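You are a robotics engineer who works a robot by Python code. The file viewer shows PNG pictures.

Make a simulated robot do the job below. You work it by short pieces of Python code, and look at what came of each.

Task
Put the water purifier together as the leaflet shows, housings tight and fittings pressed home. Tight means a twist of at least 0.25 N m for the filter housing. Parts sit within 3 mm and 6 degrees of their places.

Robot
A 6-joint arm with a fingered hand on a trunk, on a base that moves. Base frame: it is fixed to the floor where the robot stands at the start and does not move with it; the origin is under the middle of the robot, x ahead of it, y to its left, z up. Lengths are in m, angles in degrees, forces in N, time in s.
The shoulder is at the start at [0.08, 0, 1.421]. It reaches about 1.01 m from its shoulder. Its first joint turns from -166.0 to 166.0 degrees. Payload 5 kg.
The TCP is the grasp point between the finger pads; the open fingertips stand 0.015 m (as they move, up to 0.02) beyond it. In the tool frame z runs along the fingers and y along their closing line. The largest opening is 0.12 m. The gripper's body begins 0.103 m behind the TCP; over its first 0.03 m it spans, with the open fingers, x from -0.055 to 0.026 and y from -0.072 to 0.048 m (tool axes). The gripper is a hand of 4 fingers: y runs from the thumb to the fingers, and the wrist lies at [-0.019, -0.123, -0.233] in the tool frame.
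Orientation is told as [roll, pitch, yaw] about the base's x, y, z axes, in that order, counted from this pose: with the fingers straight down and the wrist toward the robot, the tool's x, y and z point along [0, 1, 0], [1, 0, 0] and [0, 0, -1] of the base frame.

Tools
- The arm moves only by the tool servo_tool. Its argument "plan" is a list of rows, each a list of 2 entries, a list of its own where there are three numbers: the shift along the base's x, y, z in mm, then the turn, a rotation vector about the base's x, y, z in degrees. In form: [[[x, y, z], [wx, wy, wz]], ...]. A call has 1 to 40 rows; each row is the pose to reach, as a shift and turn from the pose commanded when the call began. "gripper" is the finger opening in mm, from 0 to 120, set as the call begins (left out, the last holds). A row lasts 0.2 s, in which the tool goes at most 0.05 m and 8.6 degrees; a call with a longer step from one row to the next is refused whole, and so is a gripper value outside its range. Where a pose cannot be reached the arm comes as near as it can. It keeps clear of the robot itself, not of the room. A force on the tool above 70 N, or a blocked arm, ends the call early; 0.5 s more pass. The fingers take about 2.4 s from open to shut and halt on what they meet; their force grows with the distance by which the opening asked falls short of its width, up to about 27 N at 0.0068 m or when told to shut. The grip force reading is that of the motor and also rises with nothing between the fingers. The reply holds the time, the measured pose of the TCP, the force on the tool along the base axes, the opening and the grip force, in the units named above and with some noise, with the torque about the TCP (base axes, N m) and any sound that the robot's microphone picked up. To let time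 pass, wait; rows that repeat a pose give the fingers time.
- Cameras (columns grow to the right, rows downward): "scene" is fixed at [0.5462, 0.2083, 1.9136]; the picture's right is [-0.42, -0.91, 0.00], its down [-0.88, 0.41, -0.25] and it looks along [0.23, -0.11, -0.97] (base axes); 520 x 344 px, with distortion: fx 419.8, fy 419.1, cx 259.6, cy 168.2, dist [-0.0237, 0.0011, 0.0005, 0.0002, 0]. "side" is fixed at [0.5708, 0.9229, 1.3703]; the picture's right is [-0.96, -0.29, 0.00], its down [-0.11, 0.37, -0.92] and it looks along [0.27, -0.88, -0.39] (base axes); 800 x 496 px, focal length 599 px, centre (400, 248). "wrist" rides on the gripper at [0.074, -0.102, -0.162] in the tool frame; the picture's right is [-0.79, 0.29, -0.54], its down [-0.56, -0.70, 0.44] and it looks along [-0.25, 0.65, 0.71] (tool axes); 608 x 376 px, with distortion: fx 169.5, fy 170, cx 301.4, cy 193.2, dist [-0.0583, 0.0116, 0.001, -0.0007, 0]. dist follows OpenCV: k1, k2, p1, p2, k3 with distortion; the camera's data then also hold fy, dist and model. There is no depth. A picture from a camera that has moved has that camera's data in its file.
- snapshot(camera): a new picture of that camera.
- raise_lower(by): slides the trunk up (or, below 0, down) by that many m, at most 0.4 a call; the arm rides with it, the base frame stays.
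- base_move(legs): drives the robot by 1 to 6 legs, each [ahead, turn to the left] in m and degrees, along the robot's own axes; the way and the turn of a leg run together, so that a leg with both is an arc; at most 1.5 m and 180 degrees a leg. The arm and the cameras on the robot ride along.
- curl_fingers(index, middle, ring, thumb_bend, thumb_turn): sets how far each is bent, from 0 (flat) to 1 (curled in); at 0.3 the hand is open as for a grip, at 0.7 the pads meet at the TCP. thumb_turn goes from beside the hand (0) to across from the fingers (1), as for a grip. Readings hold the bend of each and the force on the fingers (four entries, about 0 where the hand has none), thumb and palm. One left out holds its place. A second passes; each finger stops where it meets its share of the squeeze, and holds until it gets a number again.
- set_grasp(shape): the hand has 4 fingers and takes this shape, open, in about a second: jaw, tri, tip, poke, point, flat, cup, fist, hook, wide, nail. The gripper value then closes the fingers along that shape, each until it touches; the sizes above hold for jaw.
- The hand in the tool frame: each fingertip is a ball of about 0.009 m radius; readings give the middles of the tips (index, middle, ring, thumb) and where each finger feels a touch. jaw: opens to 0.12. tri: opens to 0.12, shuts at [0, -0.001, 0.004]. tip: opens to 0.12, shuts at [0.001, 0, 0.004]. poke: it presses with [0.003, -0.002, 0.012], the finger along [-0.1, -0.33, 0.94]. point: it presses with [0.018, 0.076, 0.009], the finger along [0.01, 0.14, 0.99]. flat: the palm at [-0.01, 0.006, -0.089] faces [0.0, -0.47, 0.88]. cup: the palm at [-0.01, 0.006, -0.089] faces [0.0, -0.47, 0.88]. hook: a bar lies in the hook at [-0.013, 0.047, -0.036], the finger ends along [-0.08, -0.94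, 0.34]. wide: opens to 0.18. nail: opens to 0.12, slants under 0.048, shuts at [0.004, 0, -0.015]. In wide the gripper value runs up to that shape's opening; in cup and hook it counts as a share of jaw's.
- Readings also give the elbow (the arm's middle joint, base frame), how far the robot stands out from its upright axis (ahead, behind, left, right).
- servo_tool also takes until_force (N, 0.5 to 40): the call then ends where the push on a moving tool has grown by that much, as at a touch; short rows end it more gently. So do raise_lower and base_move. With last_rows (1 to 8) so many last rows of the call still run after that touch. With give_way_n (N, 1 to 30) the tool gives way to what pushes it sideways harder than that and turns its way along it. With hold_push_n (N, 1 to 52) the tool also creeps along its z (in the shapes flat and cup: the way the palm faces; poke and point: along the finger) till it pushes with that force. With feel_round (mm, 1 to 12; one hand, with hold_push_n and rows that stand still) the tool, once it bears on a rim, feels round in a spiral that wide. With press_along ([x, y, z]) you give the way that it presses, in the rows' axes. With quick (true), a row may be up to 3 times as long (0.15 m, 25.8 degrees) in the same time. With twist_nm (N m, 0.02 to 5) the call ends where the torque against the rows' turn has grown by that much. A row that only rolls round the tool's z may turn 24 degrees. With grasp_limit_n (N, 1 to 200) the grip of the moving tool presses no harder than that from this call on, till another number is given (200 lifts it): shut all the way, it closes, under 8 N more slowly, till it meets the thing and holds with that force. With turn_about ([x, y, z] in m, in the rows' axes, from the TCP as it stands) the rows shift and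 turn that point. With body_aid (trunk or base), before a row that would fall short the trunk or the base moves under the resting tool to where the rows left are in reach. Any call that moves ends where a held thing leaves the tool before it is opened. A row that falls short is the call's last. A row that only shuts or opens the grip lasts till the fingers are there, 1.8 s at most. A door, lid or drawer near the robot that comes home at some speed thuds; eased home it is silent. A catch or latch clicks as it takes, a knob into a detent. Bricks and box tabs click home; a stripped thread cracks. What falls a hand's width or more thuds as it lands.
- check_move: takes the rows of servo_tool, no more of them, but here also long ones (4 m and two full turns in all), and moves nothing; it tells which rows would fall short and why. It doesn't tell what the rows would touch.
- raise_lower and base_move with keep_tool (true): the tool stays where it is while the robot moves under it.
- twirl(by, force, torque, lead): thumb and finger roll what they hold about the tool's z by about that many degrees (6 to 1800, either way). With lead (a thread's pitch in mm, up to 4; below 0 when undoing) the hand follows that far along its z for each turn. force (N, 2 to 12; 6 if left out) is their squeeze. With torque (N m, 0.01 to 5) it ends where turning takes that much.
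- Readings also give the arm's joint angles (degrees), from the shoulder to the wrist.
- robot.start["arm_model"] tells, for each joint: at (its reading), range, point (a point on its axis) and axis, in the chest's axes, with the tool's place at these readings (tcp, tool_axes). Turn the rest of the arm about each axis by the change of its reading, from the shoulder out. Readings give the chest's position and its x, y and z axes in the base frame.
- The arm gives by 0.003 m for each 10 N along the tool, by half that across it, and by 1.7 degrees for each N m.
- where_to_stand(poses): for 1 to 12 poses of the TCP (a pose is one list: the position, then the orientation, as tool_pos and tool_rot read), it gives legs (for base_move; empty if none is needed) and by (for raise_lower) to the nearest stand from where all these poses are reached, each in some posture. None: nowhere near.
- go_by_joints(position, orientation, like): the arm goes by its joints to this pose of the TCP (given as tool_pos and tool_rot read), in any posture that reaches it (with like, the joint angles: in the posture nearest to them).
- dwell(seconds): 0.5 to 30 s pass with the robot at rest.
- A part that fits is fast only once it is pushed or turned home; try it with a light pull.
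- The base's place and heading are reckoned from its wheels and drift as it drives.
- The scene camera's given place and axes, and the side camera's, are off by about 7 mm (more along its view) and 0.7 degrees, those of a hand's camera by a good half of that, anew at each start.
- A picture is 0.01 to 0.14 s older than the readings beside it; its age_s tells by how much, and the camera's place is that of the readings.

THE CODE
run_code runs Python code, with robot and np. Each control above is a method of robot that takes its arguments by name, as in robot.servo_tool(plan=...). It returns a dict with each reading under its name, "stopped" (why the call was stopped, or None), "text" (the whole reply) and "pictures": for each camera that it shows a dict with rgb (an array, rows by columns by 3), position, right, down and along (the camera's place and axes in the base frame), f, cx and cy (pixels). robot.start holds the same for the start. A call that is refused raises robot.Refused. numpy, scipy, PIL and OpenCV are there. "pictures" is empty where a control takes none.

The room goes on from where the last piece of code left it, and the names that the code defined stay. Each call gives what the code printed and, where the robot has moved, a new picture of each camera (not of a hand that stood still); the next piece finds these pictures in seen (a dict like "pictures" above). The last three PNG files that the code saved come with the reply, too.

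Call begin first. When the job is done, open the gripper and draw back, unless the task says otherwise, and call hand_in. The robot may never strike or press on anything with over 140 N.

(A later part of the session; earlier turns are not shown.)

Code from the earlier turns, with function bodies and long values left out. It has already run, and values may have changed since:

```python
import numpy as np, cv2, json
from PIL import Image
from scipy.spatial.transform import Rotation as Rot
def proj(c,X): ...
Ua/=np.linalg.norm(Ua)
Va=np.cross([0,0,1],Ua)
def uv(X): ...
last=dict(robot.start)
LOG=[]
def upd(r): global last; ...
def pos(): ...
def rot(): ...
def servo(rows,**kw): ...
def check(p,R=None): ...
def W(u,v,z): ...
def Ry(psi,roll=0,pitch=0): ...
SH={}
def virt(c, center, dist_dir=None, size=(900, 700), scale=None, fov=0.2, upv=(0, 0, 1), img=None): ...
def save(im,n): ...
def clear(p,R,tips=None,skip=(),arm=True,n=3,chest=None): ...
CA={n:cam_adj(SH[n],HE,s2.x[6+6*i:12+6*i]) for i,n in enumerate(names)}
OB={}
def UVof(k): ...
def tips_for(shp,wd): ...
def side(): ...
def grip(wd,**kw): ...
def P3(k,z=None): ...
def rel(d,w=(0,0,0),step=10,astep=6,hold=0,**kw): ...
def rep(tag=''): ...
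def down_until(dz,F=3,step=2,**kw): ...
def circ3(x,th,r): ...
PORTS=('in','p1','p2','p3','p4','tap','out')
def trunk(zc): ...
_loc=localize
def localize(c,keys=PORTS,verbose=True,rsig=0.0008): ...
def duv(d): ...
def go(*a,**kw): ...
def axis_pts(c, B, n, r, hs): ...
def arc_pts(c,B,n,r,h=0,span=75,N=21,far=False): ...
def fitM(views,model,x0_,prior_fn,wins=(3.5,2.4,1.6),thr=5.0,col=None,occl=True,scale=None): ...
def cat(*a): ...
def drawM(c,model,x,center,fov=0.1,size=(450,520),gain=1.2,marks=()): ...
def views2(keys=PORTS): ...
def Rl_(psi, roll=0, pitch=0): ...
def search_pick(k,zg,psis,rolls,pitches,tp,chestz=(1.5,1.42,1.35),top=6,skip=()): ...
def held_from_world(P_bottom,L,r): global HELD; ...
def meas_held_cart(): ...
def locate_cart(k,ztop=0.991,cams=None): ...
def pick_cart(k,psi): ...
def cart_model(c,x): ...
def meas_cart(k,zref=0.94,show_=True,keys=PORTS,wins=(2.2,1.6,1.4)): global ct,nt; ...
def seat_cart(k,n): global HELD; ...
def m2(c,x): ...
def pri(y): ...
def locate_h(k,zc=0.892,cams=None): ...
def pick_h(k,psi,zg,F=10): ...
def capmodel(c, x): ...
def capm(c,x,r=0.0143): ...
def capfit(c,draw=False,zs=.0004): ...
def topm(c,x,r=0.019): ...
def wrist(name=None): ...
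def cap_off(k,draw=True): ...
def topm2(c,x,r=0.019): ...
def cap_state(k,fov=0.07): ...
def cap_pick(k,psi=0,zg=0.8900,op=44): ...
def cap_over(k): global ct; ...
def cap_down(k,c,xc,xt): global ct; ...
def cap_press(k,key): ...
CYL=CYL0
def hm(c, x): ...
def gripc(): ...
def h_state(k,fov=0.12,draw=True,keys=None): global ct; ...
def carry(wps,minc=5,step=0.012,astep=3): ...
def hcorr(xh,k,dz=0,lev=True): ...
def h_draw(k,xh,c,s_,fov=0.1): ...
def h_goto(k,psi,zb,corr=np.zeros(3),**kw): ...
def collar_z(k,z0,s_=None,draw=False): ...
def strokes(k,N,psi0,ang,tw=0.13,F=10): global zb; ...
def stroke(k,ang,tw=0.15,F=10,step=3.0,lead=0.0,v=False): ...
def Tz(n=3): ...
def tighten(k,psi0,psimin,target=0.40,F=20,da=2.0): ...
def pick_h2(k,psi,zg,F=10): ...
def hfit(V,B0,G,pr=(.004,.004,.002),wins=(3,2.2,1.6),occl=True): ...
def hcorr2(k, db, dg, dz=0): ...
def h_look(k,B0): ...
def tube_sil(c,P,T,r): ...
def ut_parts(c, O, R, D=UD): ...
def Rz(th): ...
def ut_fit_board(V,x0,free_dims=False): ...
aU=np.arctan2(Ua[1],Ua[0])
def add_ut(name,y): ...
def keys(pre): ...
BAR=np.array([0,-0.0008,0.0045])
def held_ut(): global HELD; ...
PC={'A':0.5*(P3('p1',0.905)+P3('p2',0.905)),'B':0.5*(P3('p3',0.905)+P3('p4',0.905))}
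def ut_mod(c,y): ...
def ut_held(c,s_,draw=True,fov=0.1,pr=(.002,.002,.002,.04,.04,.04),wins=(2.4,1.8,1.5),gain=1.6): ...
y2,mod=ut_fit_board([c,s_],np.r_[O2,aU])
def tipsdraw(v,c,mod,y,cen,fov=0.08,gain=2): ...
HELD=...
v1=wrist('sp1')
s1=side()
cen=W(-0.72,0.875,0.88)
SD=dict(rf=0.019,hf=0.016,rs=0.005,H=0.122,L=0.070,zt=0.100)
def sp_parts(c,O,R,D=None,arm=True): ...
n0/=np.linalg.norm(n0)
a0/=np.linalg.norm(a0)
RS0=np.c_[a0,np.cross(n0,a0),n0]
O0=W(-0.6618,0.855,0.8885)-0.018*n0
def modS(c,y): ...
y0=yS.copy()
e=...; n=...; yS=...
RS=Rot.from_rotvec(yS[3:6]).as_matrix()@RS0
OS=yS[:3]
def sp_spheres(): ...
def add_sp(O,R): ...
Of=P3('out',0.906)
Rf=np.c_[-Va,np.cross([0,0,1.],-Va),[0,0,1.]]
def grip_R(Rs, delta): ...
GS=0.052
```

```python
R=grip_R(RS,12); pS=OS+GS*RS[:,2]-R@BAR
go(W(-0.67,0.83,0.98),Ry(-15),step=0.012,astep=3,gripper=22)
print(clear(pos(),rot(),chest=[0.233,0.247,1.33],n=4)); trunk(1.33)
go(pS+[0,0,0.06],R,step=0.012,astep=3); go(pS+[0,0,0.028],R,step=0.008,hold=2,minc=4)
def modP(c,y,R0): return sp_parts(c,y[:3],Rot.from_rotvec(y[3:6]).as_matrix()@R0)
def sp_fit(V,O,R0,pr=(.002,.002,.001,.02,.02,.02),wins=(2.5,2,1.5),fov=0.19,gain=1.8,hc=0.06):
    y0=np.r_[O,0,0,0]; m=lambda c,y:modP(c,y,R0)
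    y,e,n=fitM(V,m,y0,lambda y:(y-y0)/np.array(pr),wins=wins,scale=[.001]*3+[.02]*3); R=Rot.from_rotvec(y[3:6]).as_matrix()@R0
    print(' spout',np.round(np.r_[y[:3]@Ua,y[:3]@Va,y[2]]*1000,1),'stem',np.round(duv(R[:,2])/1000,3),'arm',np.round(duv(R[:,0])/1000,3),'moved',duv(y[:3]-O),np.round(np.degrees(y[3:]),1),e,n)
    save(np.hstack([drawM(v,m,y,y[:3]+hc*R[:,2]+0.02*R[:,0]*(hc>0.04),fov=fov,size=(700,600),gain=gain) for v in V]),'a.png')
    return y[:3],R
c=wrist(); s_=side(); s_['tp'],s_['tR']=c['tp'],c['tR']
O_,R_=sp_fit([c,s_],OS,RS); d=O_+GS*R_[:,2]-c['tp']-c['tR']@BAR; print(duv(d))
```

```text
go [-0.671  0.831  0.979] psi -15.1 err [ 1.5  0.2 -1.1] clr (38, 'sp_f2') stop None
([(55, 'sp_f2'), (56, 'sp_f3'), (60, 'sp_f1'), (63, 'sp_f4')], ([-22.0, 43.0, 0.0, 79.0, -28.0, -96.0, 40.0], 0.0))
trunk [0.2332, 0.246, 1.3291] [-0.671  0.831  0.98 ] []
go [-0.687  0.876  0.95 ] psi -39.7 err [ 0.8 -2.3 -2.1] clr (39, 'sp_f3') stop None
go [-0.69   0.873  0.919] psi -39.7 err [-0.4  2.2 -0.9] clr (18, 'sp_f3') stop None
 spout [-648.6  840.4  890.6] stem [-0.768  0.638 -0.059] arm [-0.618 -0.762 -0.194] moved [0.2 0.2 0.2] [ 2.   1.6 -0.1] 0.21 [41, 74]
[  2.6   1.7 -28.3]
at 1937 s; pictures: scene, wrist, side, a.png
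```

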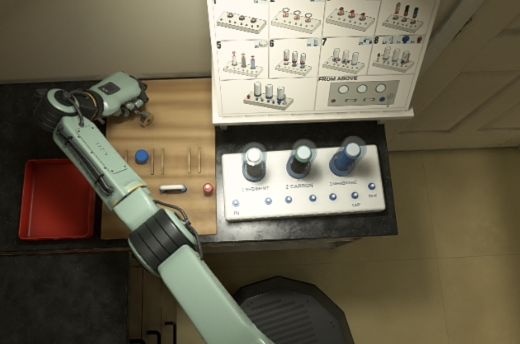

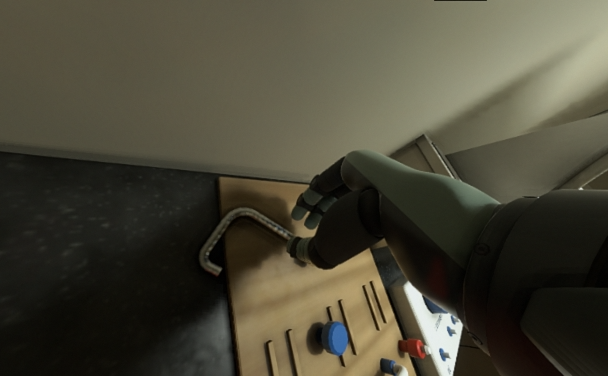

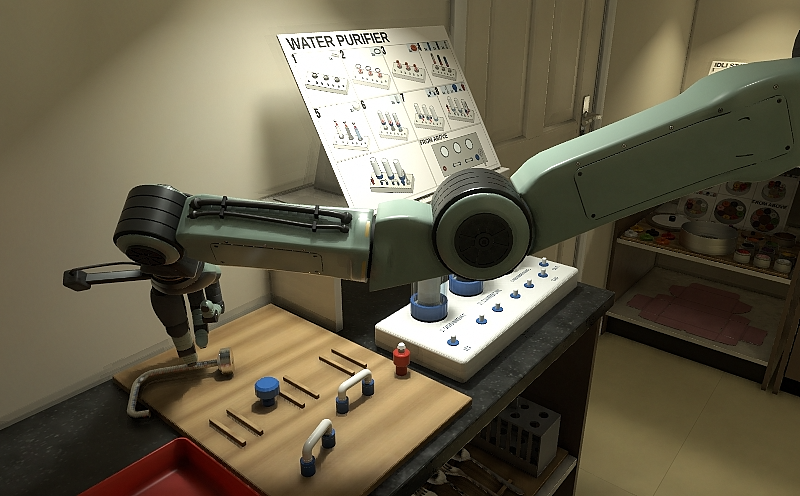

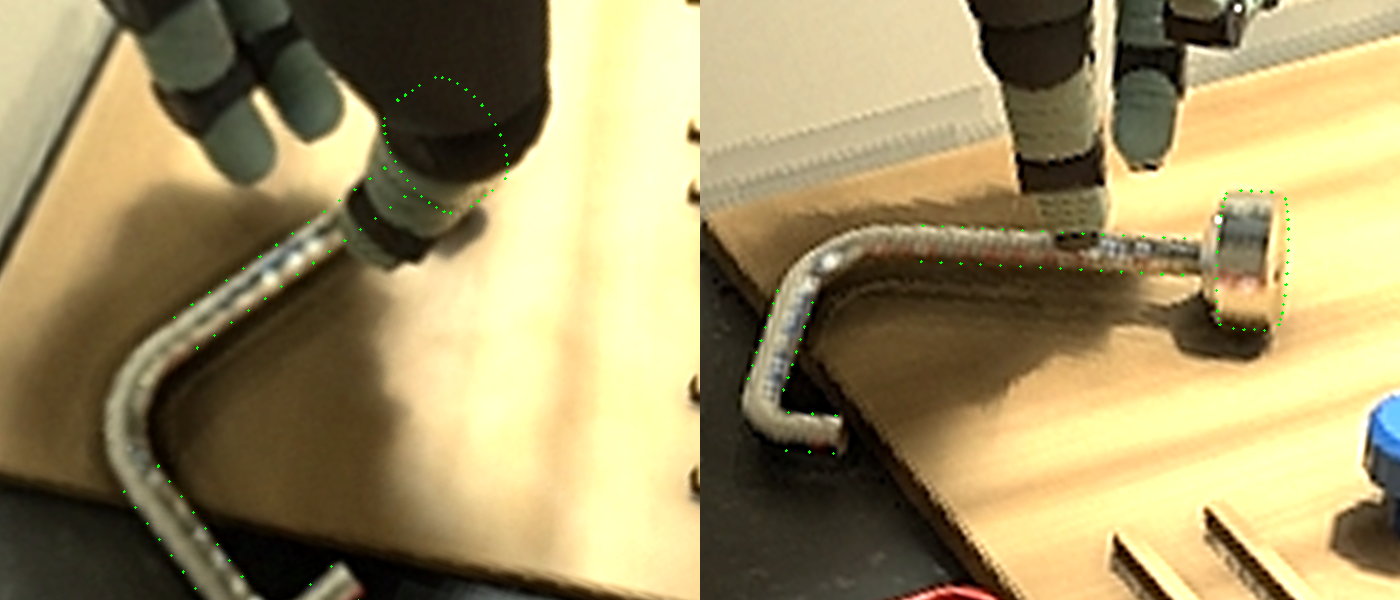

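```python
r=rel(d*1000+[0,0,-0.3],step=3,until_force=2,hold=2); print(r['stopped']); rep()
c=wrist(); s_=side(); s_['tp'],s_['tR']=c['tp'],c['tR']
O_,R_=sp_fit([c,s_],O_,R_); d=O_+GS*R_[:,2]-c['tp']-c['tR']@BAR; print(duv(d))
if abs(d[2])>0.0012: rel([0,0,d[2]*1000],step=1,until_force=2,hold=1)
grip(0,grasp_limit_n=5); rep(); grip(0,grasp_limit_n=12); rep(); print(last['fingertips'])
c=wrist(); s_=side(); s_['tp'],s_['tR']=c['tp'],c['tR']
O_,R_=sp_fit([c,s_],O_,R_); OT=c['tR'].T@(O_-c['tp']); RT=c['tR'].T@R_; print(OT,RT)
```

```text
None
 uvz [-0.688, 0.874, 0.892] psi -39.7 rp [-3.1, -1.6] F [0.6, 0.03, -0.01] T [0.01, -0.02, 0.03] w 0.021 g 0.1 ff [0.0, 0.0, 0.0, 0.0, 0.1, 0.1] []
 spout [-647.8  841.1  890.4] stem [-0.774  0.63  -0.055] arm [-0.613 -0.768 -0.185] moved [ 0.8  0.7 -0.3] [0.6 0.  0.6] 0.33 [42, 72]
[-0.6  0.8  0.3]
 uvz [-0.688, 0.874, 0.892] psi -39.7 rp [-3.1, -1.6] F [0.24, 0.17, 0.26] T [-0.03, 0.0, 0.0] w 0.0056 g 5.6 ff [2.7, 2.8, 0.0, 0.0, 5.5, 0.0] ['touch: [[0.0111, 0.0032, 0.0042], [-0.0107, 0.0032, 0.0039], -, [-0.0008, -0.0068, 0.0035]]']
 uvz [-0.688, 0.874, 0.892] psi -39.7 rp [-3.1, -1.6] F [0.03, -0.03, -0.04] T [-0.01, -0.02, 0.01] w 0.0054 g 12.2 ff [5.5, 5.3, 0.0, 0.1, 10.9, 0.0] ['touch: [[0.0121, 0.0026, 0.0039], [-0.0121, 0.0034, 0.0039], -, [-0.0005, -0.0074, 0.0026]]']
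[[0.0122, 0.009, 0.0049], [-0.0123, 0.0096, 0.0047], [-0.033, -0.0054, -0.0771], [-0.0001, -0.0137, 0.0024]]
 spout [-647.5  842.3  890.2] stem [-0.787  0.615 -0.047] arm [-0.594 -0.777 -0.211] moved [ 0.4  1.2 -0.1] [-1.1 -1.1  1.3] 0.35 [36, 71]
[-0.0506  0.0012  0.0041] [[-0.0301 -0.0136  0.9995]
 [-0.9821 -0.1854 -0.0321]
 [ 0.1857 -0.9826 -0.0078]]
at 1942 s; pictures: scene, wrist, side, a.png
```

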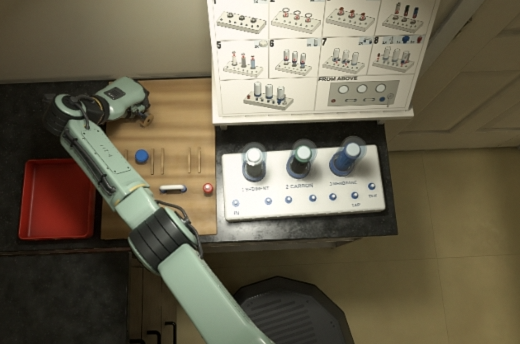

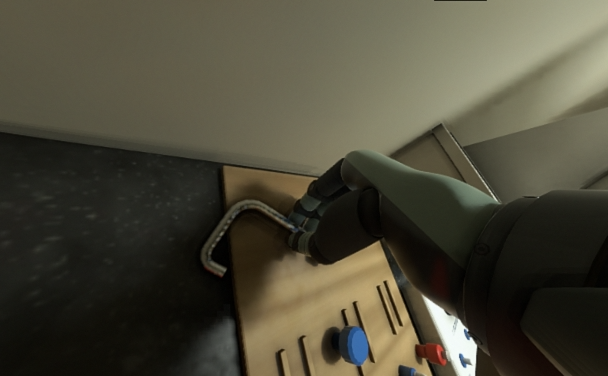

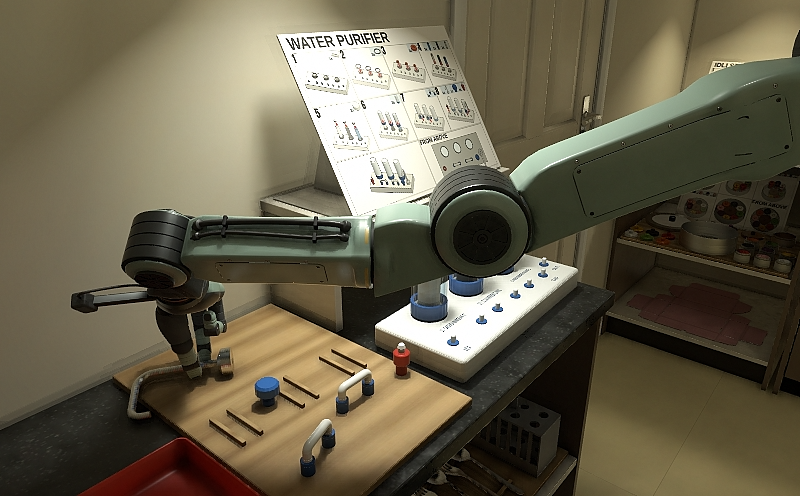

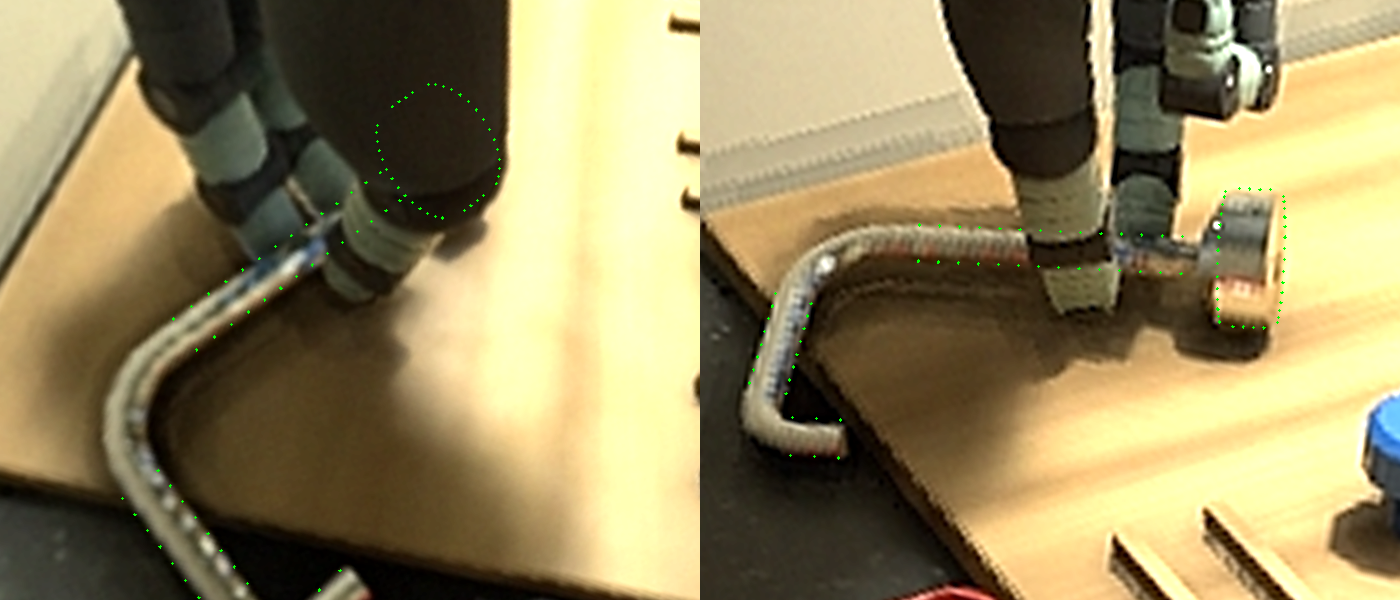

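```python
for k in keys('sp_'): del CYL[k]
def held_sp():
    global HELD
    HELD=[(*(OT+RT@s[:3]),s[3]) for s in sp_spheres()]
rel([0,0,25],step=3,hold=2); rep(); held_sp()
c=wrist(); s_=side(); s_['tp'],s_['tR']=c['tp'],c['tR']
O_,R_=sp_fit([c,s_],c['tp']+c['tR']@OT,c['tR']@RT,pr=(.002,.002,.002,.04,.04,.04)); OT=c['tR'].T@(O_-c['tp']); RT=c['tR'].T@R_; print(OT,RT[:,0]); held_sp()
a1=np.array(Image.open('a.png'))
ps=np.radians(8); sl=np.radians(6.0)
nT=np.cos(sl)*(-np.cos(ps)*Ua-np.sin(ps)*Va)-np.sin(sl)*np.array([0,0,1.]); aT=np.sin(ps)*Ua-np.cos(ps)*Va-np.array([0,0,0.02]); aT-=(aT@nT)*nT; aT/=np.linalg.norm(aT)
RL=np.c_[aT,np.cross(nT,aT),nT]; OL=W(-0.565,0.875,0.8895); Rw=RL@RT.T; pL=OL-Rw@OT
print(clear(pL+[0,0,0.012],Rw,n=5),check(pL,Rw).split('\n')[0])
carry([(pos()+[0,0,0.02],rot()),(pL+[0,0,0.04],Rw),(pL+[0,0,0.010],Rw)],step=0.008,astep=2.5)
servo([[[0,0,0],[0,0,0]]]*2)
c=wrist(); s_=side(); s_['tp'],s_['tR']=c['tp'],c['tR']
O_,R_=sp_fit([c,s_],c['tp']+c['tR']@OT,c['tR']@RT,pr=(.002,.002,.002,.04,.04,.04)); save(np.vstack([a1,np.array(Image.open('a.png'))]),'a.png')
```

```text
uvz [-0.685, 0.873, 0.918] psi -39.7 rp [-3.1, -1.6] F [0.2, 0.0, -0.88] T [-0.03, -0.03, 0.02] w 0.0051 g 11.8 ff [5.5, 5.3, 0.0, 0.0, 10.9, 0.1] ['touch: [[0.0113, 0.0034, 0.0035], [-0.0116, 0.0026, 0.0027], -, [-0.0005, -0.0073, 0.0036]]']
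 spout [-645.7  843.8  914.9] stem [-0.796  0.602 -0.068] arm [-0.581 -0.79  -0.199] moved [ 0.8  2.2 -1.3] [0.  1.4 0.8] 0.39 [32, 65]
[-0.0498  0.0034  0.0055] [-0.0487 -0.9835  0.1742]
([(11, 'board'), (19, 'counter'), (20, 'knob'), (25, 'railc'), (31, 'railb')], ([-13.0, 44.0, 0.0, 67.0, -14.0, -86.0, 17.0], 0.0)) every row is in reach
[-0.687  0.875  0.936] 0.004 [6.0, 4.8, 0.0, 0.1, 11.0, 0.0] []
[-0.614  0.867  0.933] 0.0039 [6.6, 4.9, 0.1, 0.0, 11.3, 0.0] []
[-0.615  0.869  0.898] 0.0039 [6.6, 4.9, 0.1, 0.1, 11.5, 0.1] []
 spout [-564.1  871.7  898.1] stem [-0.991 -0.1   -0.085] arm [ 0.108 -0.99  -0.092] moved [ 1.5 -3.8  0.7] [-0.1 -4.3 -1.7] 0.22 [38, 55]
at 1951 s; pictures: scene, wrist, side, a.png
```

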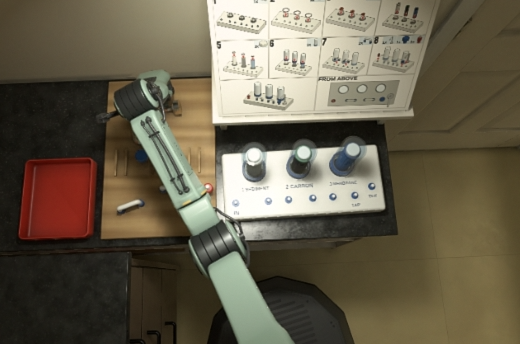

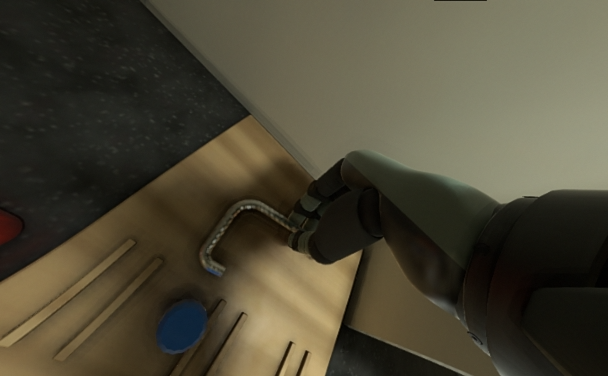

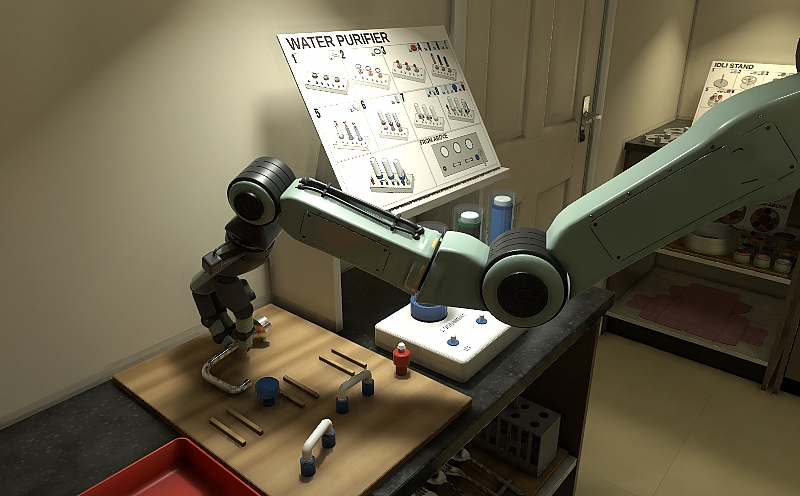

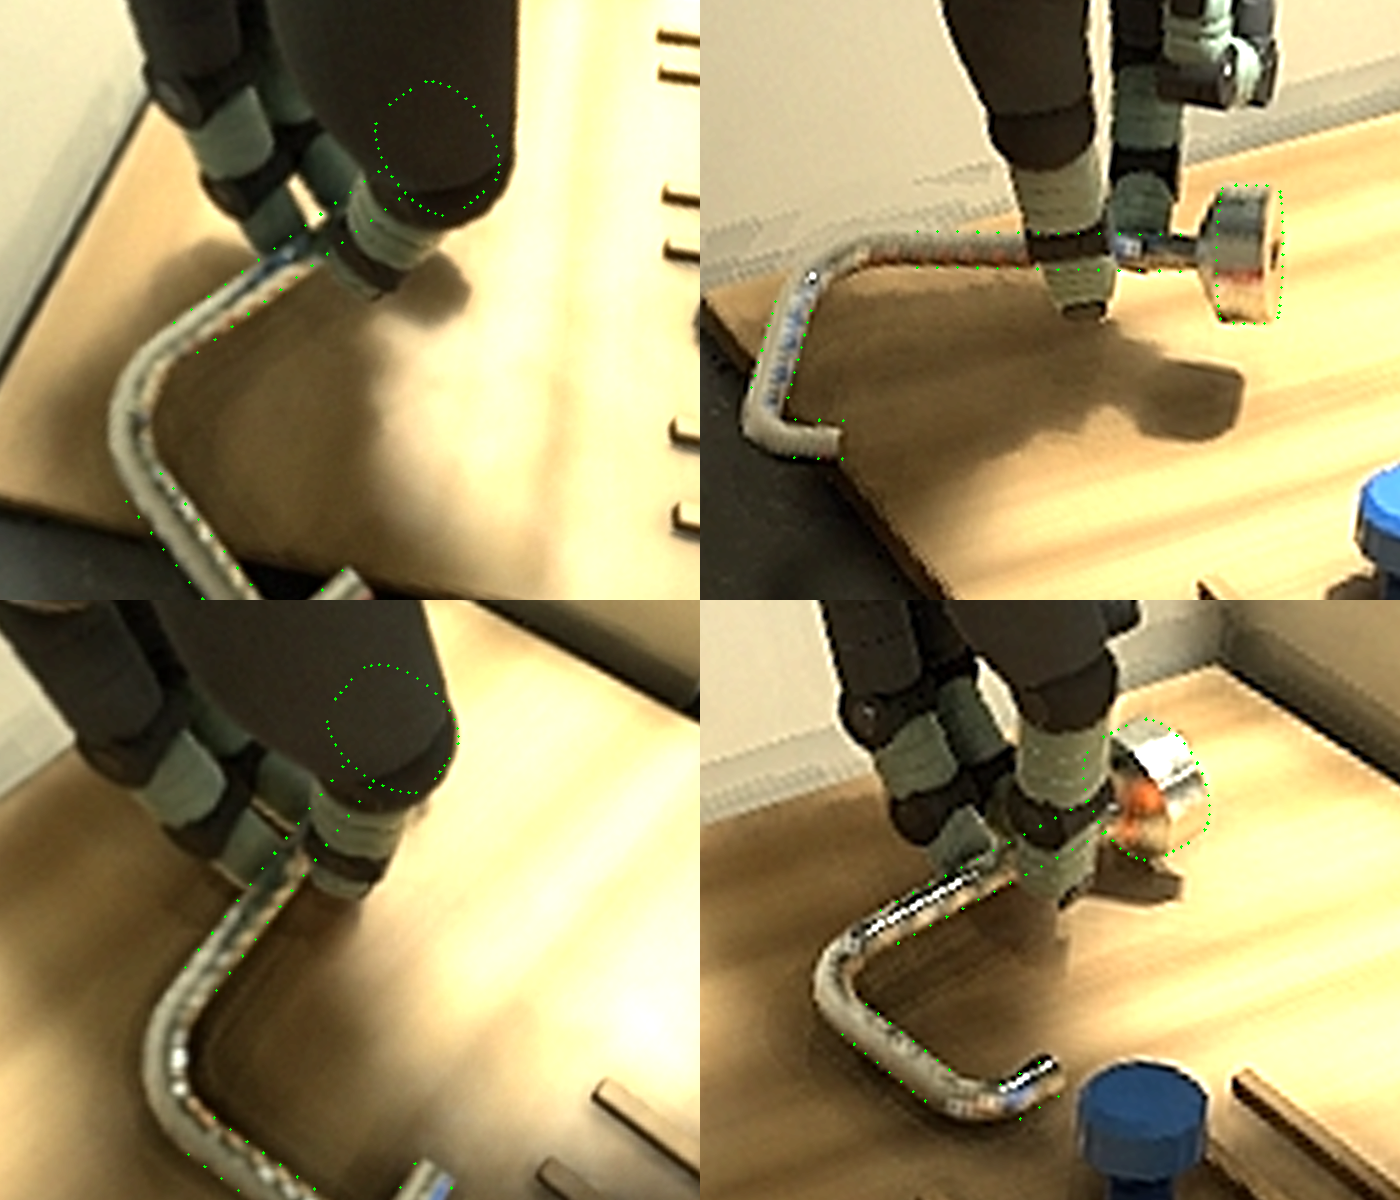

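```python
r=down_until(11,F=2,step=1); print(r['stopped']); rep()
grip(12); grip(24); HELD=[]; rep(); rel([0,0,8],step=2); rel([0,0,35],step=6,hold=2)
c=wrist(); s_=side(); s_['tp'],s_['tR']=c['tp'],c['tR']
OS,RS=sp_fit([c,s_],np.r_[O_[:2],0.8895],Rot.from_rotvec(np.radians(0)*Ua).as_matrix()@RL,pr=(.004,.004,.001,.06,.06,.06),wins=(4,3,2,1.5)); add_sp(OS,RS)
```

```text
stopped in row 11: the force on the tool changed by as much as was asked; the commanded pose now lies on the row's line, as far along as the tool got
 uvz [-0.616, 0.869, 0.891] psi 4.3 rp [-5.6, 8.6] F [-0.6, 0.2, 1.4] T [0.0, -0.01, -0.03] w 0.0041 g 11.7 ff [7.3, 5.0, 0.0, 0.0, 11.9, 0.1] ['touch: [[0.0119, 0.0044, 0.0045], [-0.0108, 0.0028, 0.0039], -, [-0.0009, -0.0067, 0.0031]]', "stopped in row 11: the force on the tool changed by as much as was asked; the commanded pose now lies on the row's line, as far along as the tool got"]
 uvz [-0.615, 0.868, 0.892] psi 4.4 rp [-5.4, 8.4] F [-0.93, 0.33, 2.75] T [0.03, -0.1, 0.04] w 0.0256 g 0.1 ff [3.6, 0.0, 0.0, 0.1, 0.1, 0.1] ['touch: [[0.0164, 0.0241, 0.0145], -, -, -]']
 spout [-564.5  872.   889.7] stem [-0.99  -0.105 -0.096] arm [ 0.109 -0.993 -0.042] moved [-0.4  0.3  0.2] [ 0.2 -1.3 -1.8] 0.31 [47, 67]
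at 1960 s; pictures: scene, wrist, side, a.png
```

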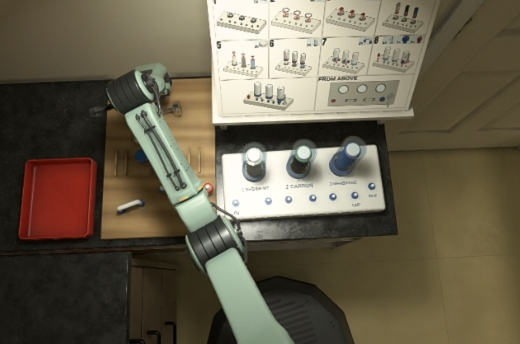

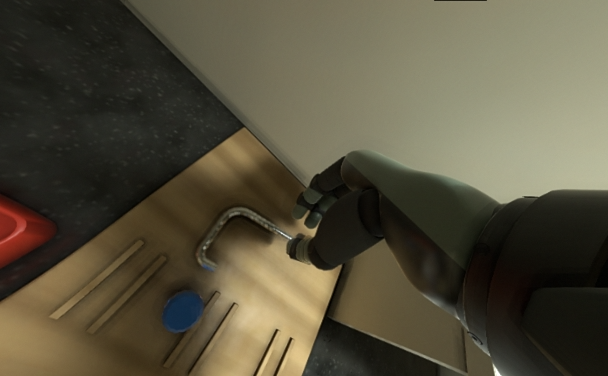

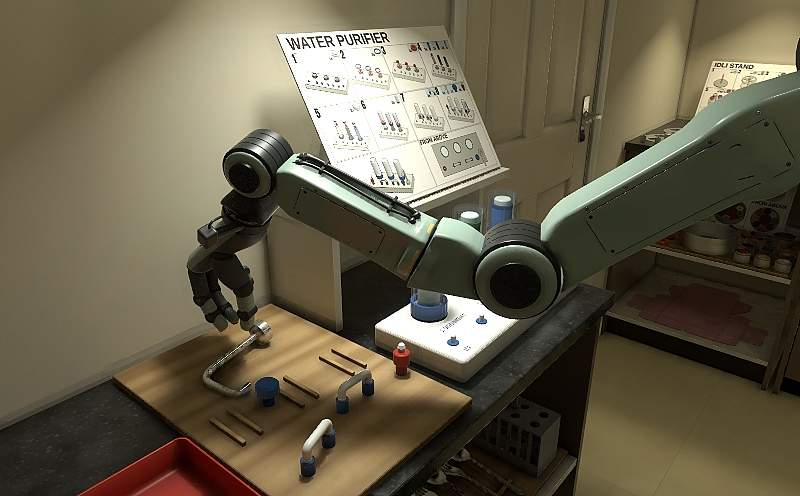

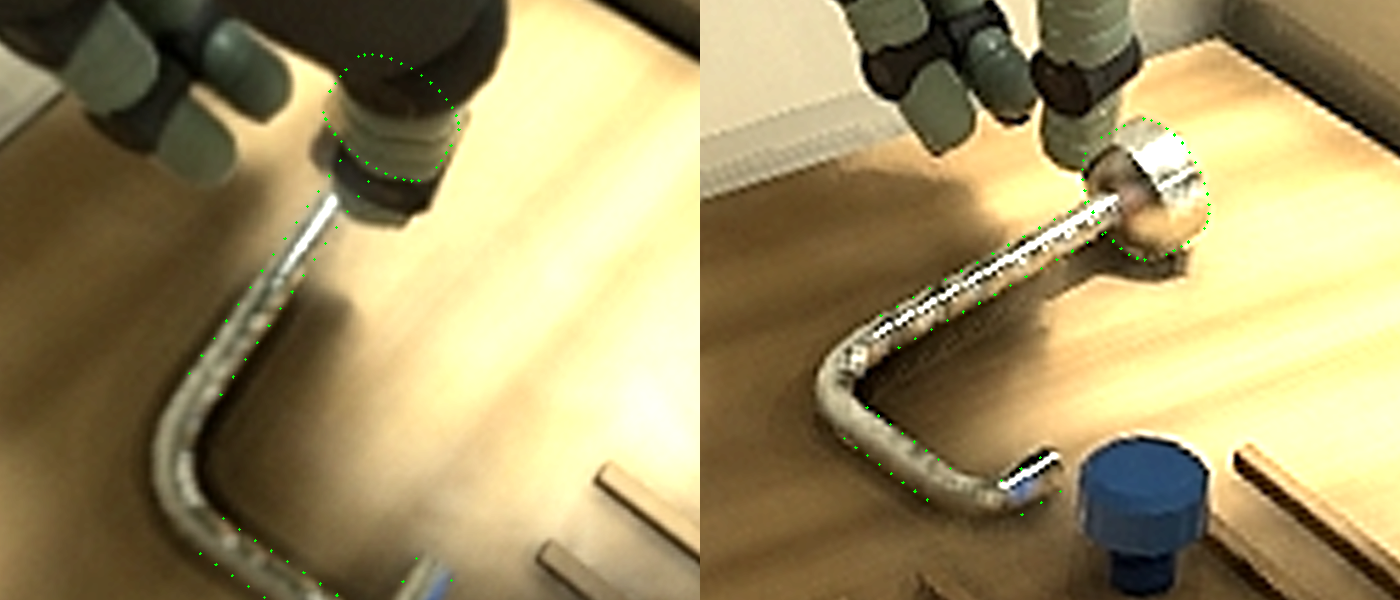

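```python
go(W(-0.60,0.76,1.05),Ry(0),step=0.015,astep=3)
trunk(1.50)
def regs(poses):
    out=[]
    for p,R in poses:
        go(p,R,step=0.02,astep=4,hold=2,quiet=True); c0=wrist(); c1=_loc(c0,PORTS,True,0.004)
        dR=Rot.from_matrix(c1['tR']@c0['tR'].T).as_rotvec(); out.append((c0['tp'],c1['tp']-c0['tp'],dR)); print('   ',uv(c0['tp']),duv(c1['tp']-c0['tp']),np.round(np.degrees(dR),2))
    return out
RP=[(W(-0.40,0.60,1.10),Ry(0)),(W(-0.26,0.60,1.10),Ry(-15)),(W(-0.12,0.60,1.10),Ry(-30))]
go(W(-0.56,0.62,1.10),Ry(0),step=0.02)
reg0=regs(RP)
go(W(-0.30,0.60,1.12),Ry(-10),step=0.02)
r=upd(robot.base_move(legs=[[-0.12,0]])); print(r['text'])
```

```text
go [-0.6    0.758  1.05 ] psi 0.2 err [-1.6  0.2  0.5] clr (22, 'sp_f3') stop None
trunk [0.2329, 0.2462, 1.4999] [-0.6    0.758  1.049] []
go [-0.558  0.619  1.102] psi 0.2 err [-1.1 -1.3  2.2] clr (72, 'leaf') stop None
  loc [-0.48  0.19 -0.13] [-0.19  0.13  0.08] ['in', 'p1', 'p2', 'p3', 'p4', 'tap', 'out'] 0.2
    [-0.402  0.599  1.099] [-0.  -0.5 -0.1] [-0.19  0.13  0.08]
  loc [ 0.15  0.11 -0.15] [-0.01  0.04  0.01] ['in', 'p1', 'p2', 'p3', 'p4', 'tap'] 0.2
    [-0.26   0.6    1.099] [-0.2  0.1 -0.1] [-0.01  0.04  0.01]
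  loc [ 0.03  0.24 -0.92] [-0.14  0.08 -0.16] ['p1', 'p2', 'p3', 'p4', 'tap', 'out'] 0.19
    [-0.12   0.601  1.102] [-0.2 -0.1 -0.9] [-0.14  0.08 -0.16]
go [-0.299  0.601  1.118] psi -10.1 err [ 0.2 -1.2 -1.6] clr (45, 'cb') stop None
clock: 1977.5
tool_pos: [0.5498, 0.0752, 1.1174]
tool_rot: [0.0, 0.1, -31.8]
ft_force: [0.5, 0.6, -0.3]
torque: [0.03, 0.04, 0.01]
width: 0.0237
grip_force: 0.1
shape: tri
bend: [0.62, 0.62, 0.95, 0.62, 1.0]
finger forces: [0.1, 0.1, 0.0, 0.0, 0.0, 0.0]
fingertips: [[0.0113, 0.021, 0.0053], [-0.0115, 0.0205, 0.0059], [-0.0327, -0.0087, -0.0658], [0.0, -0.022, 0.0038]]
joint angles: [19.7, 1.6, 0.0, 143.9, -2.1, -108.5, 2.1]
elbow: [0.2347, 0.2304, 1.0911]
trunk travel left (down, up): [-0.778, 0.062]
robot x, y, heading: [0.1121, 0.2635, -8.2]
stands out: [0.523, 0.296, 0.338, 0.338]
chest position: [0.1149, 0.2667, 1.4988]
chest axes: [[0.9885, -0.1513, -0.0019], [0.1513, 0.9885, 0.0], [0.0019, -0.0003, 1.0]]
at 1977 s; pictures: scene, wrist, side
```

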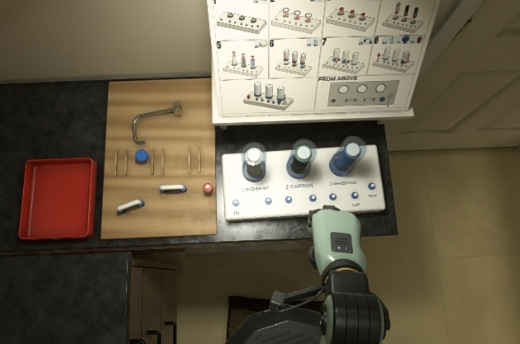

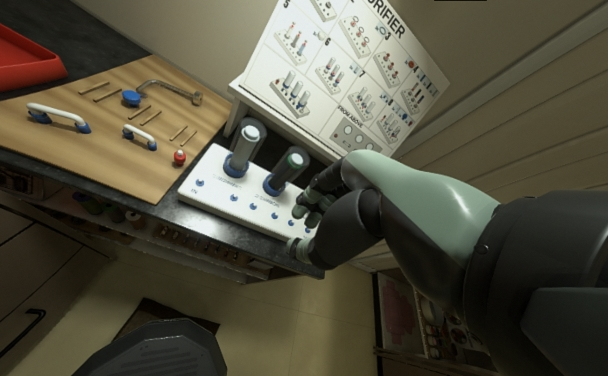

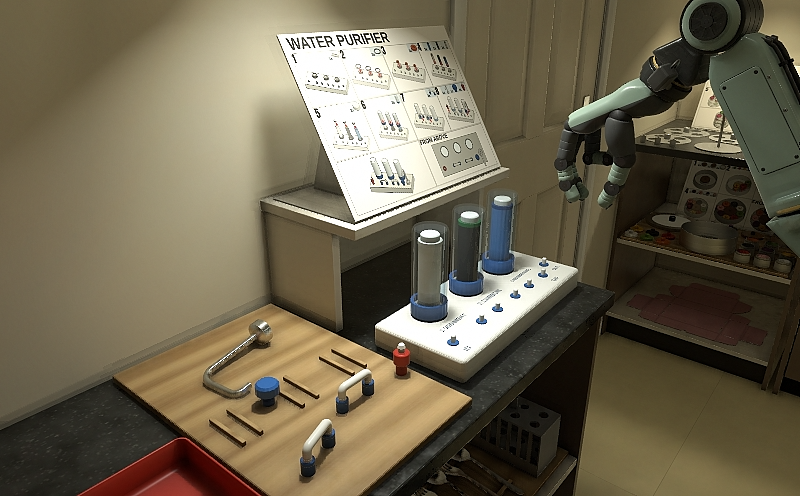

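```python
reg1=regs(RP)
c=wrist(); ims=[]
vc=virt(c,W(-0.22,0.61,0.91),size=(1000,500),fov=0.25); im=vc['rgb'].copy()
for k in PORTS:
    for p in proj(vc,circ3(np.r_[OB[k][:3],0,0],np.arange(0,6.28,0.4),0.0085)): cv2.circle(im,(int(p[0]),int(p[1])),1,(255,0,0),-1)
save(im,'a.png')
```

```text
loc [ 1.52 -0.43 -1.3 ] [-0.35 -0.06 -0.06] ['in', 'p1', 'p2', 'p3', 'p4', 'tap', 'out'] 0.18
    [-0.4    0.597  1.101] [-0.2  1.6 -1.3] [-0.35 -0.06 -0.06]
  loc [ 1.32 -0.23 -0.19] [-0.26 -0.04 -0.06] ['in', 'p2', 'p3', 'p4', 'tap'] 0.17
    [-0.26   0.602  1.1  ] [-0.3  1.3 -0.2] [-0.26 -0.04 -0.06]
  loc [ 1.42 -0.   -0.39] [-0.19 -0.02 -0.12] ['p1', 'p2', 'p3', 'p4', 'tap', 'out'] 0.19
    [-0.121  0.6    1.1  ] [-0.5  1.3 -0.4] [-0.19 -0.02 -0.12]
at 1984 s; pictures: scene, wrist, side, a.png
```

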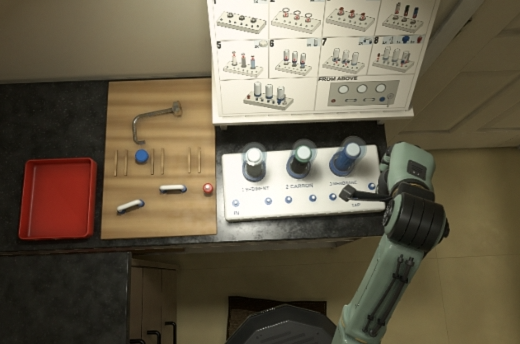

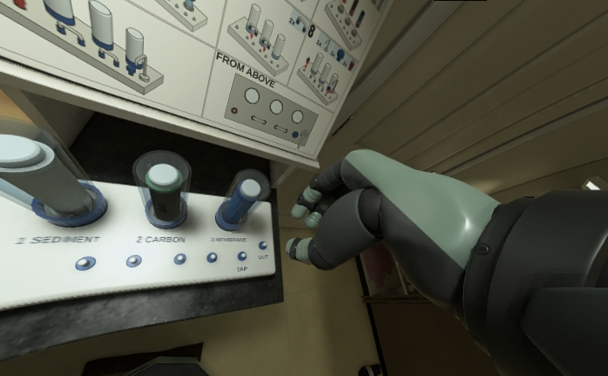

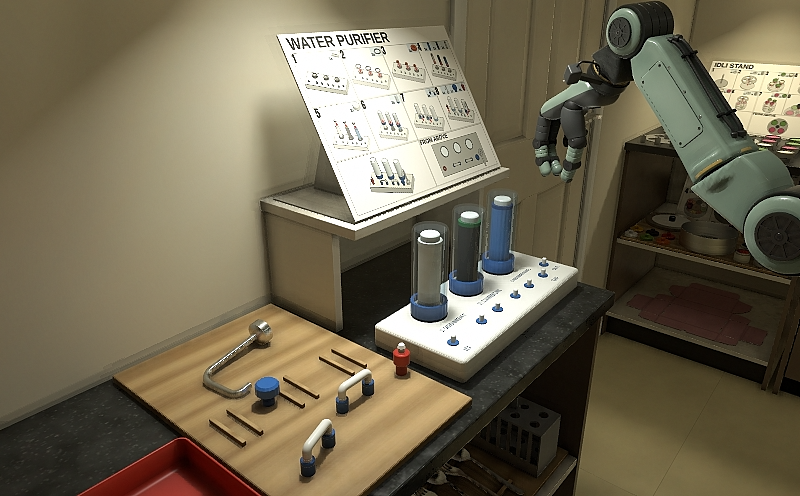

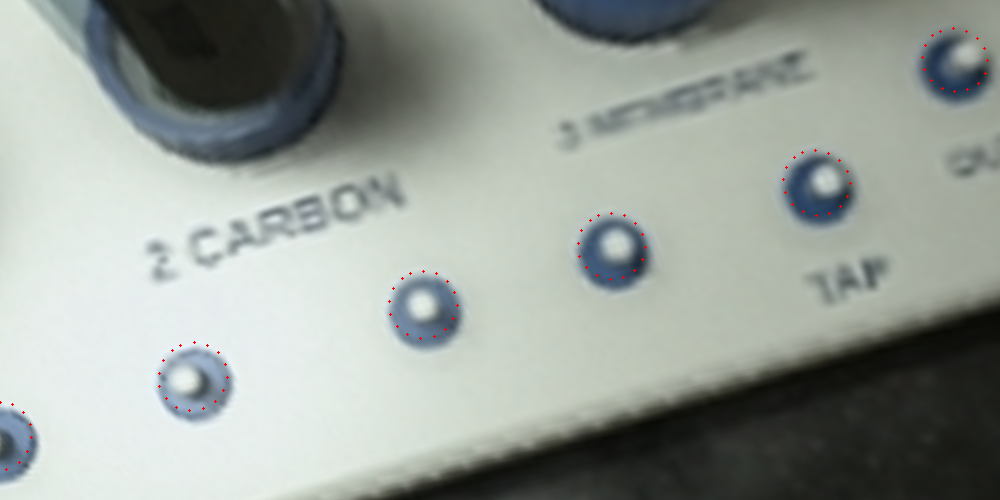

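```python
ODO=-0.0002*Ua+0.0019*Va
def upd(r):
    global last
    for k in ('tool_pos','chest position','elbow'):
        if k in r: r[k]=(np.array(r[k])+ODO).round(5).tolist()
    last=r; LOG.append({k:v for k,v in r.items() if k not in('pictures',)})
    return r
def snap(name=None,cam='wrist'):
    r=robot.snapshot(camera=cam); c=dict(r['pictures'][cam]); c['tp']=pos(); c['tR']=rot()
    if cam=='wrist': c['position']=c['position']+ODO
    if name: SH[name]=c
    return c
upd(robot.dwell(seconds=0.5)); c=localize(wrist())
def ut_pick(name,yb,pitch=-15):
    global OT,RT
    psi=np.degrees(yb[3]-aU); R=Rl_(psi,0,pitch); pU=yb[:3]+[0,0,0.034]-R@BAR
    print(clear(pU,R,skip=keys(name)),check(pU,R).split('\n')[0])
    go(pU+[0,0,0.07],R,step=0.02,astep=4,gripper=22)
    go(pU+[0,0,0.028],R,step=0.008,hold=2,minc=4)
    c=wrist(); s_=side(); s_['tp'],s_['tR']=c['tp'],c['tR']
    y,mod=ut_fit_board([c,s_],yb[:4]); d=y[:3]+[0,0,0.034]-c['tp']-c['tR']@BAR; print(duv(d))
    r=rel(d*1000,step=3,until_force=2,hold=2); print(r['stopped'])
    c=wrist(); s_=side(); s_['tp'],s_['tR']=c['tp'],c['tR']
    y,mod=ut_fit_board([c,s_],y); d=y[:3]+[0,0,0.034]-c['tp']-c['tR']@BAR; print(duv(d))
    if np.abs(duv(d)[1:]).max()>1.5: rel(d*1000,step=1,until_force=2,hold=2)
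    grip(0,grasp_limit_n=5); grip(0,grasp_limit_n=12); rep()
    c=wrist(); s_=side(); s_['tp'],s_['tR']=c['tp'],c['tR']; y,mod=ut_fit_board([c,s_],y)
    OT=c['tR'].T@(y[:3]-c['tp']); RT=c['tR'].T@Rz(y[3]); print(OT)
    save(np.hstack([drawM(v,mod,y,y[:3]+[0,0,0.025],fov=0.1,size=(600,450),gain=2) for v in (c,s_)]),'a.png')
go(W(-0.30,0.58,1.11),Ry(-10),step=0.03); go(W(-0.56,0.60,1.08),Rl_(0,0,-10),step=0.03)
ut_pick('u2',y2)
```

```text
loc [-0.22 -0.11 -0.73] [-0.01  0.   -0.09] ['p1', 'p2', 'p3', 'p4', 'tap', 'out'] 0.2
go [-0.301  0.579  1.108] psi -10.0 err [-0.1  1.5 -2.5] clr (43, 'cb') stop None
go [-0.561  0.6    1.082] psi -0.0 err [0.9 1.  2. ] clr (50, 'cw') stop None
([(21, 'board'), (29, 'counter'), (35, 'raild')], ([-22.0, 13.0, 0.0, 82.0, -35.0, -54.0, 46.0], 0.0)) every row is in reach
go [-0.589  0.653  0.981] psi -1.2 err [-1.4 -1.   1.4] clr (53, 'u2_2') stop None
go [-0.589  0.653  0.936] psi -1.5 err [-1.4 -0.9 -1.7] clr (13, 'u2_3') stop None
[-591.5  652.4  872.1] dir from U -0.4 [] 0.29 [42, 50]
[ -1.7  -1.2 -24.7]
None
[-591.4  653.   871.7] dir from U -0.4 [] 0.31 [35, 36]
[ 0.4 -1.  -1.1]
 uvz [-0.592, 0.653, 0.912] psi -1.5 rp [0.1, -15.4] F [-0.2, -0.07, 0.32] T [0.04, 0.02, 0.0] w 0.0048 g 12.1 ff [5.5, 6.3, 0.1, 0.0, 11.8, 0.0] ['touch: [[0.0114, 0.0049, 0.0046], [-0.0097, 0.0044, 0.0049], -, [0.0003, -0.0079, 0.0045]]']
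[-591.4  652.8  872.3] dir from U -3.3 [] 0.28 [33, 35]
[-0.0004 -0.011   0.0376]
at 1996 s; pictures: scene, wrist, side, a.png
```

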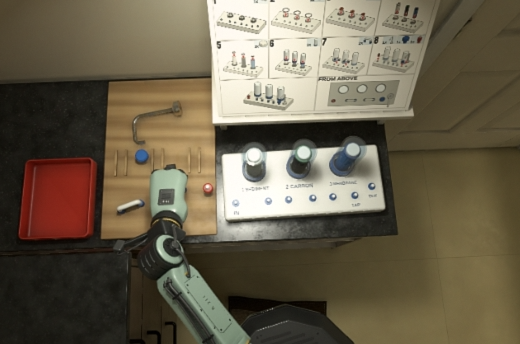

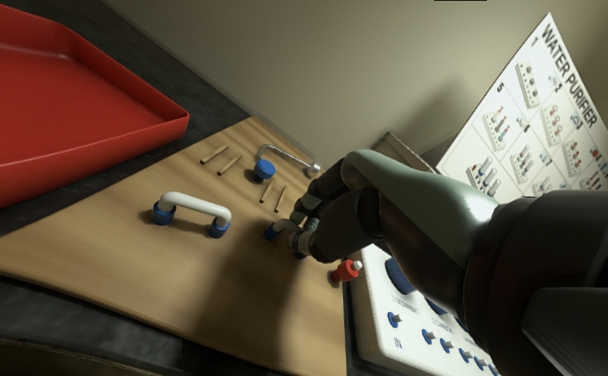

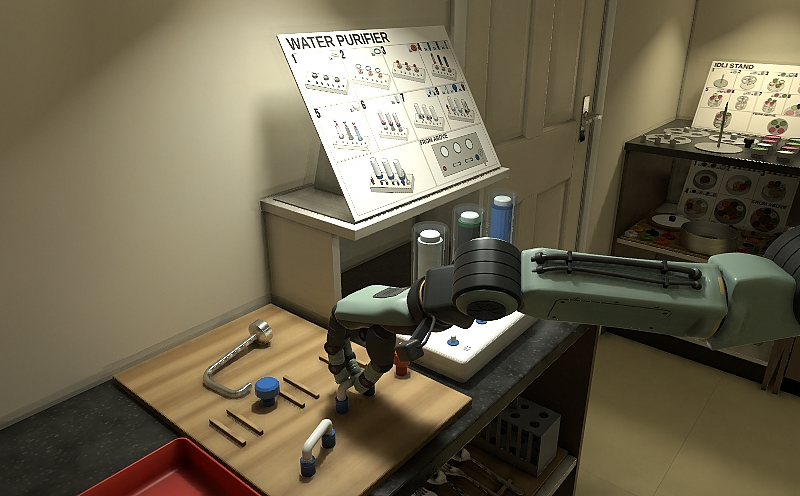

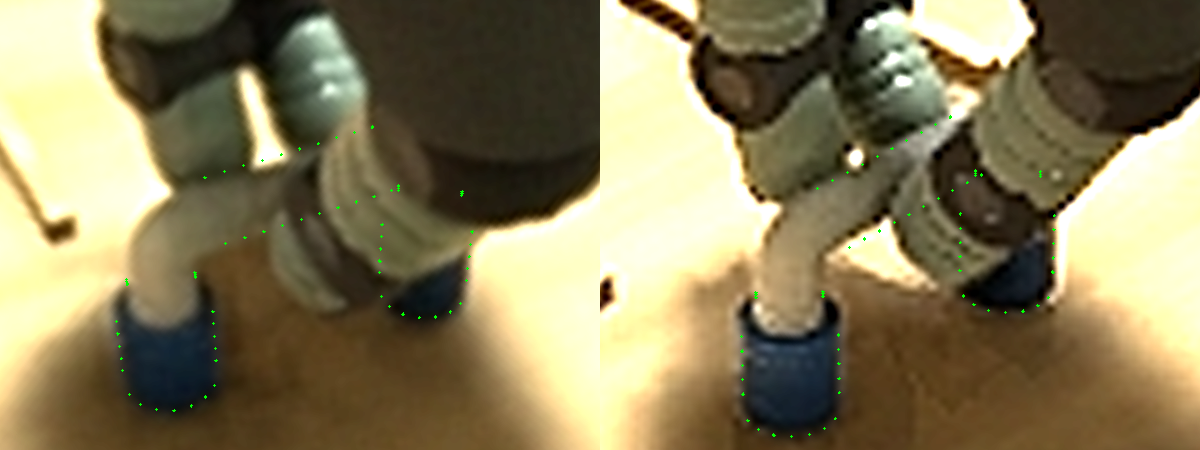

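```python
for k in keys('u2'): del CYL[k]
rel([0,0,30],step=4); held_ut()
Rw=Rz(aU)@RT.T; pB=PC['B']+[0,0,0.028]-Rw@OT
carry([(pos()+[0,0,0.07],Rw),(W(-0.53,0.585,1.01),Rw),(pB-0.018*Va+[0,0,0.03],Rw),(pB,Rw)],step=0.015,astep=3)
servo([[[0,0,0],[0,0,0]]]*2)
c,s_=views2(); y=ut_held(c,s_,fov=0.12,gain=1.2); print(duv(y[:3]-PC['B']))
```

```text
[-0.589  0.652  1.012] 0.0047 [5.4, 6.1, 0.0, 0.1, 11.7, 0.1] []
[-0.532  0.587  1.009] 0.0054 [6.1, 6.5, 0.0, 0.0, 12.5, 0.1] []
[-0.217  0.585  1.003] 0.0053 [5.8, 6.2, 0.0, 0.0, 12.2, 0.0] []
[-0.217  0.604  0.972] 0.0053 [5.8, 6.2, 0.1, 0.1, 12.3, 0.0] []
  loc [-0.14  0.08  0.22] [-0.05  0.01 -0.01] ['in', 'p1', 'p2', 'p3', 'p4', 'tap', 'out'] 0.19
 tube [-215.8  604.   931.4] rot uvz [-0.6  0.1 -1.1] moved [ 0.6  1.  -1.6] 0.12 [31, 40]
[ 1.6  0.8 26.4]
at 2008 s; pictures: scene, wrist, side, a.png
```

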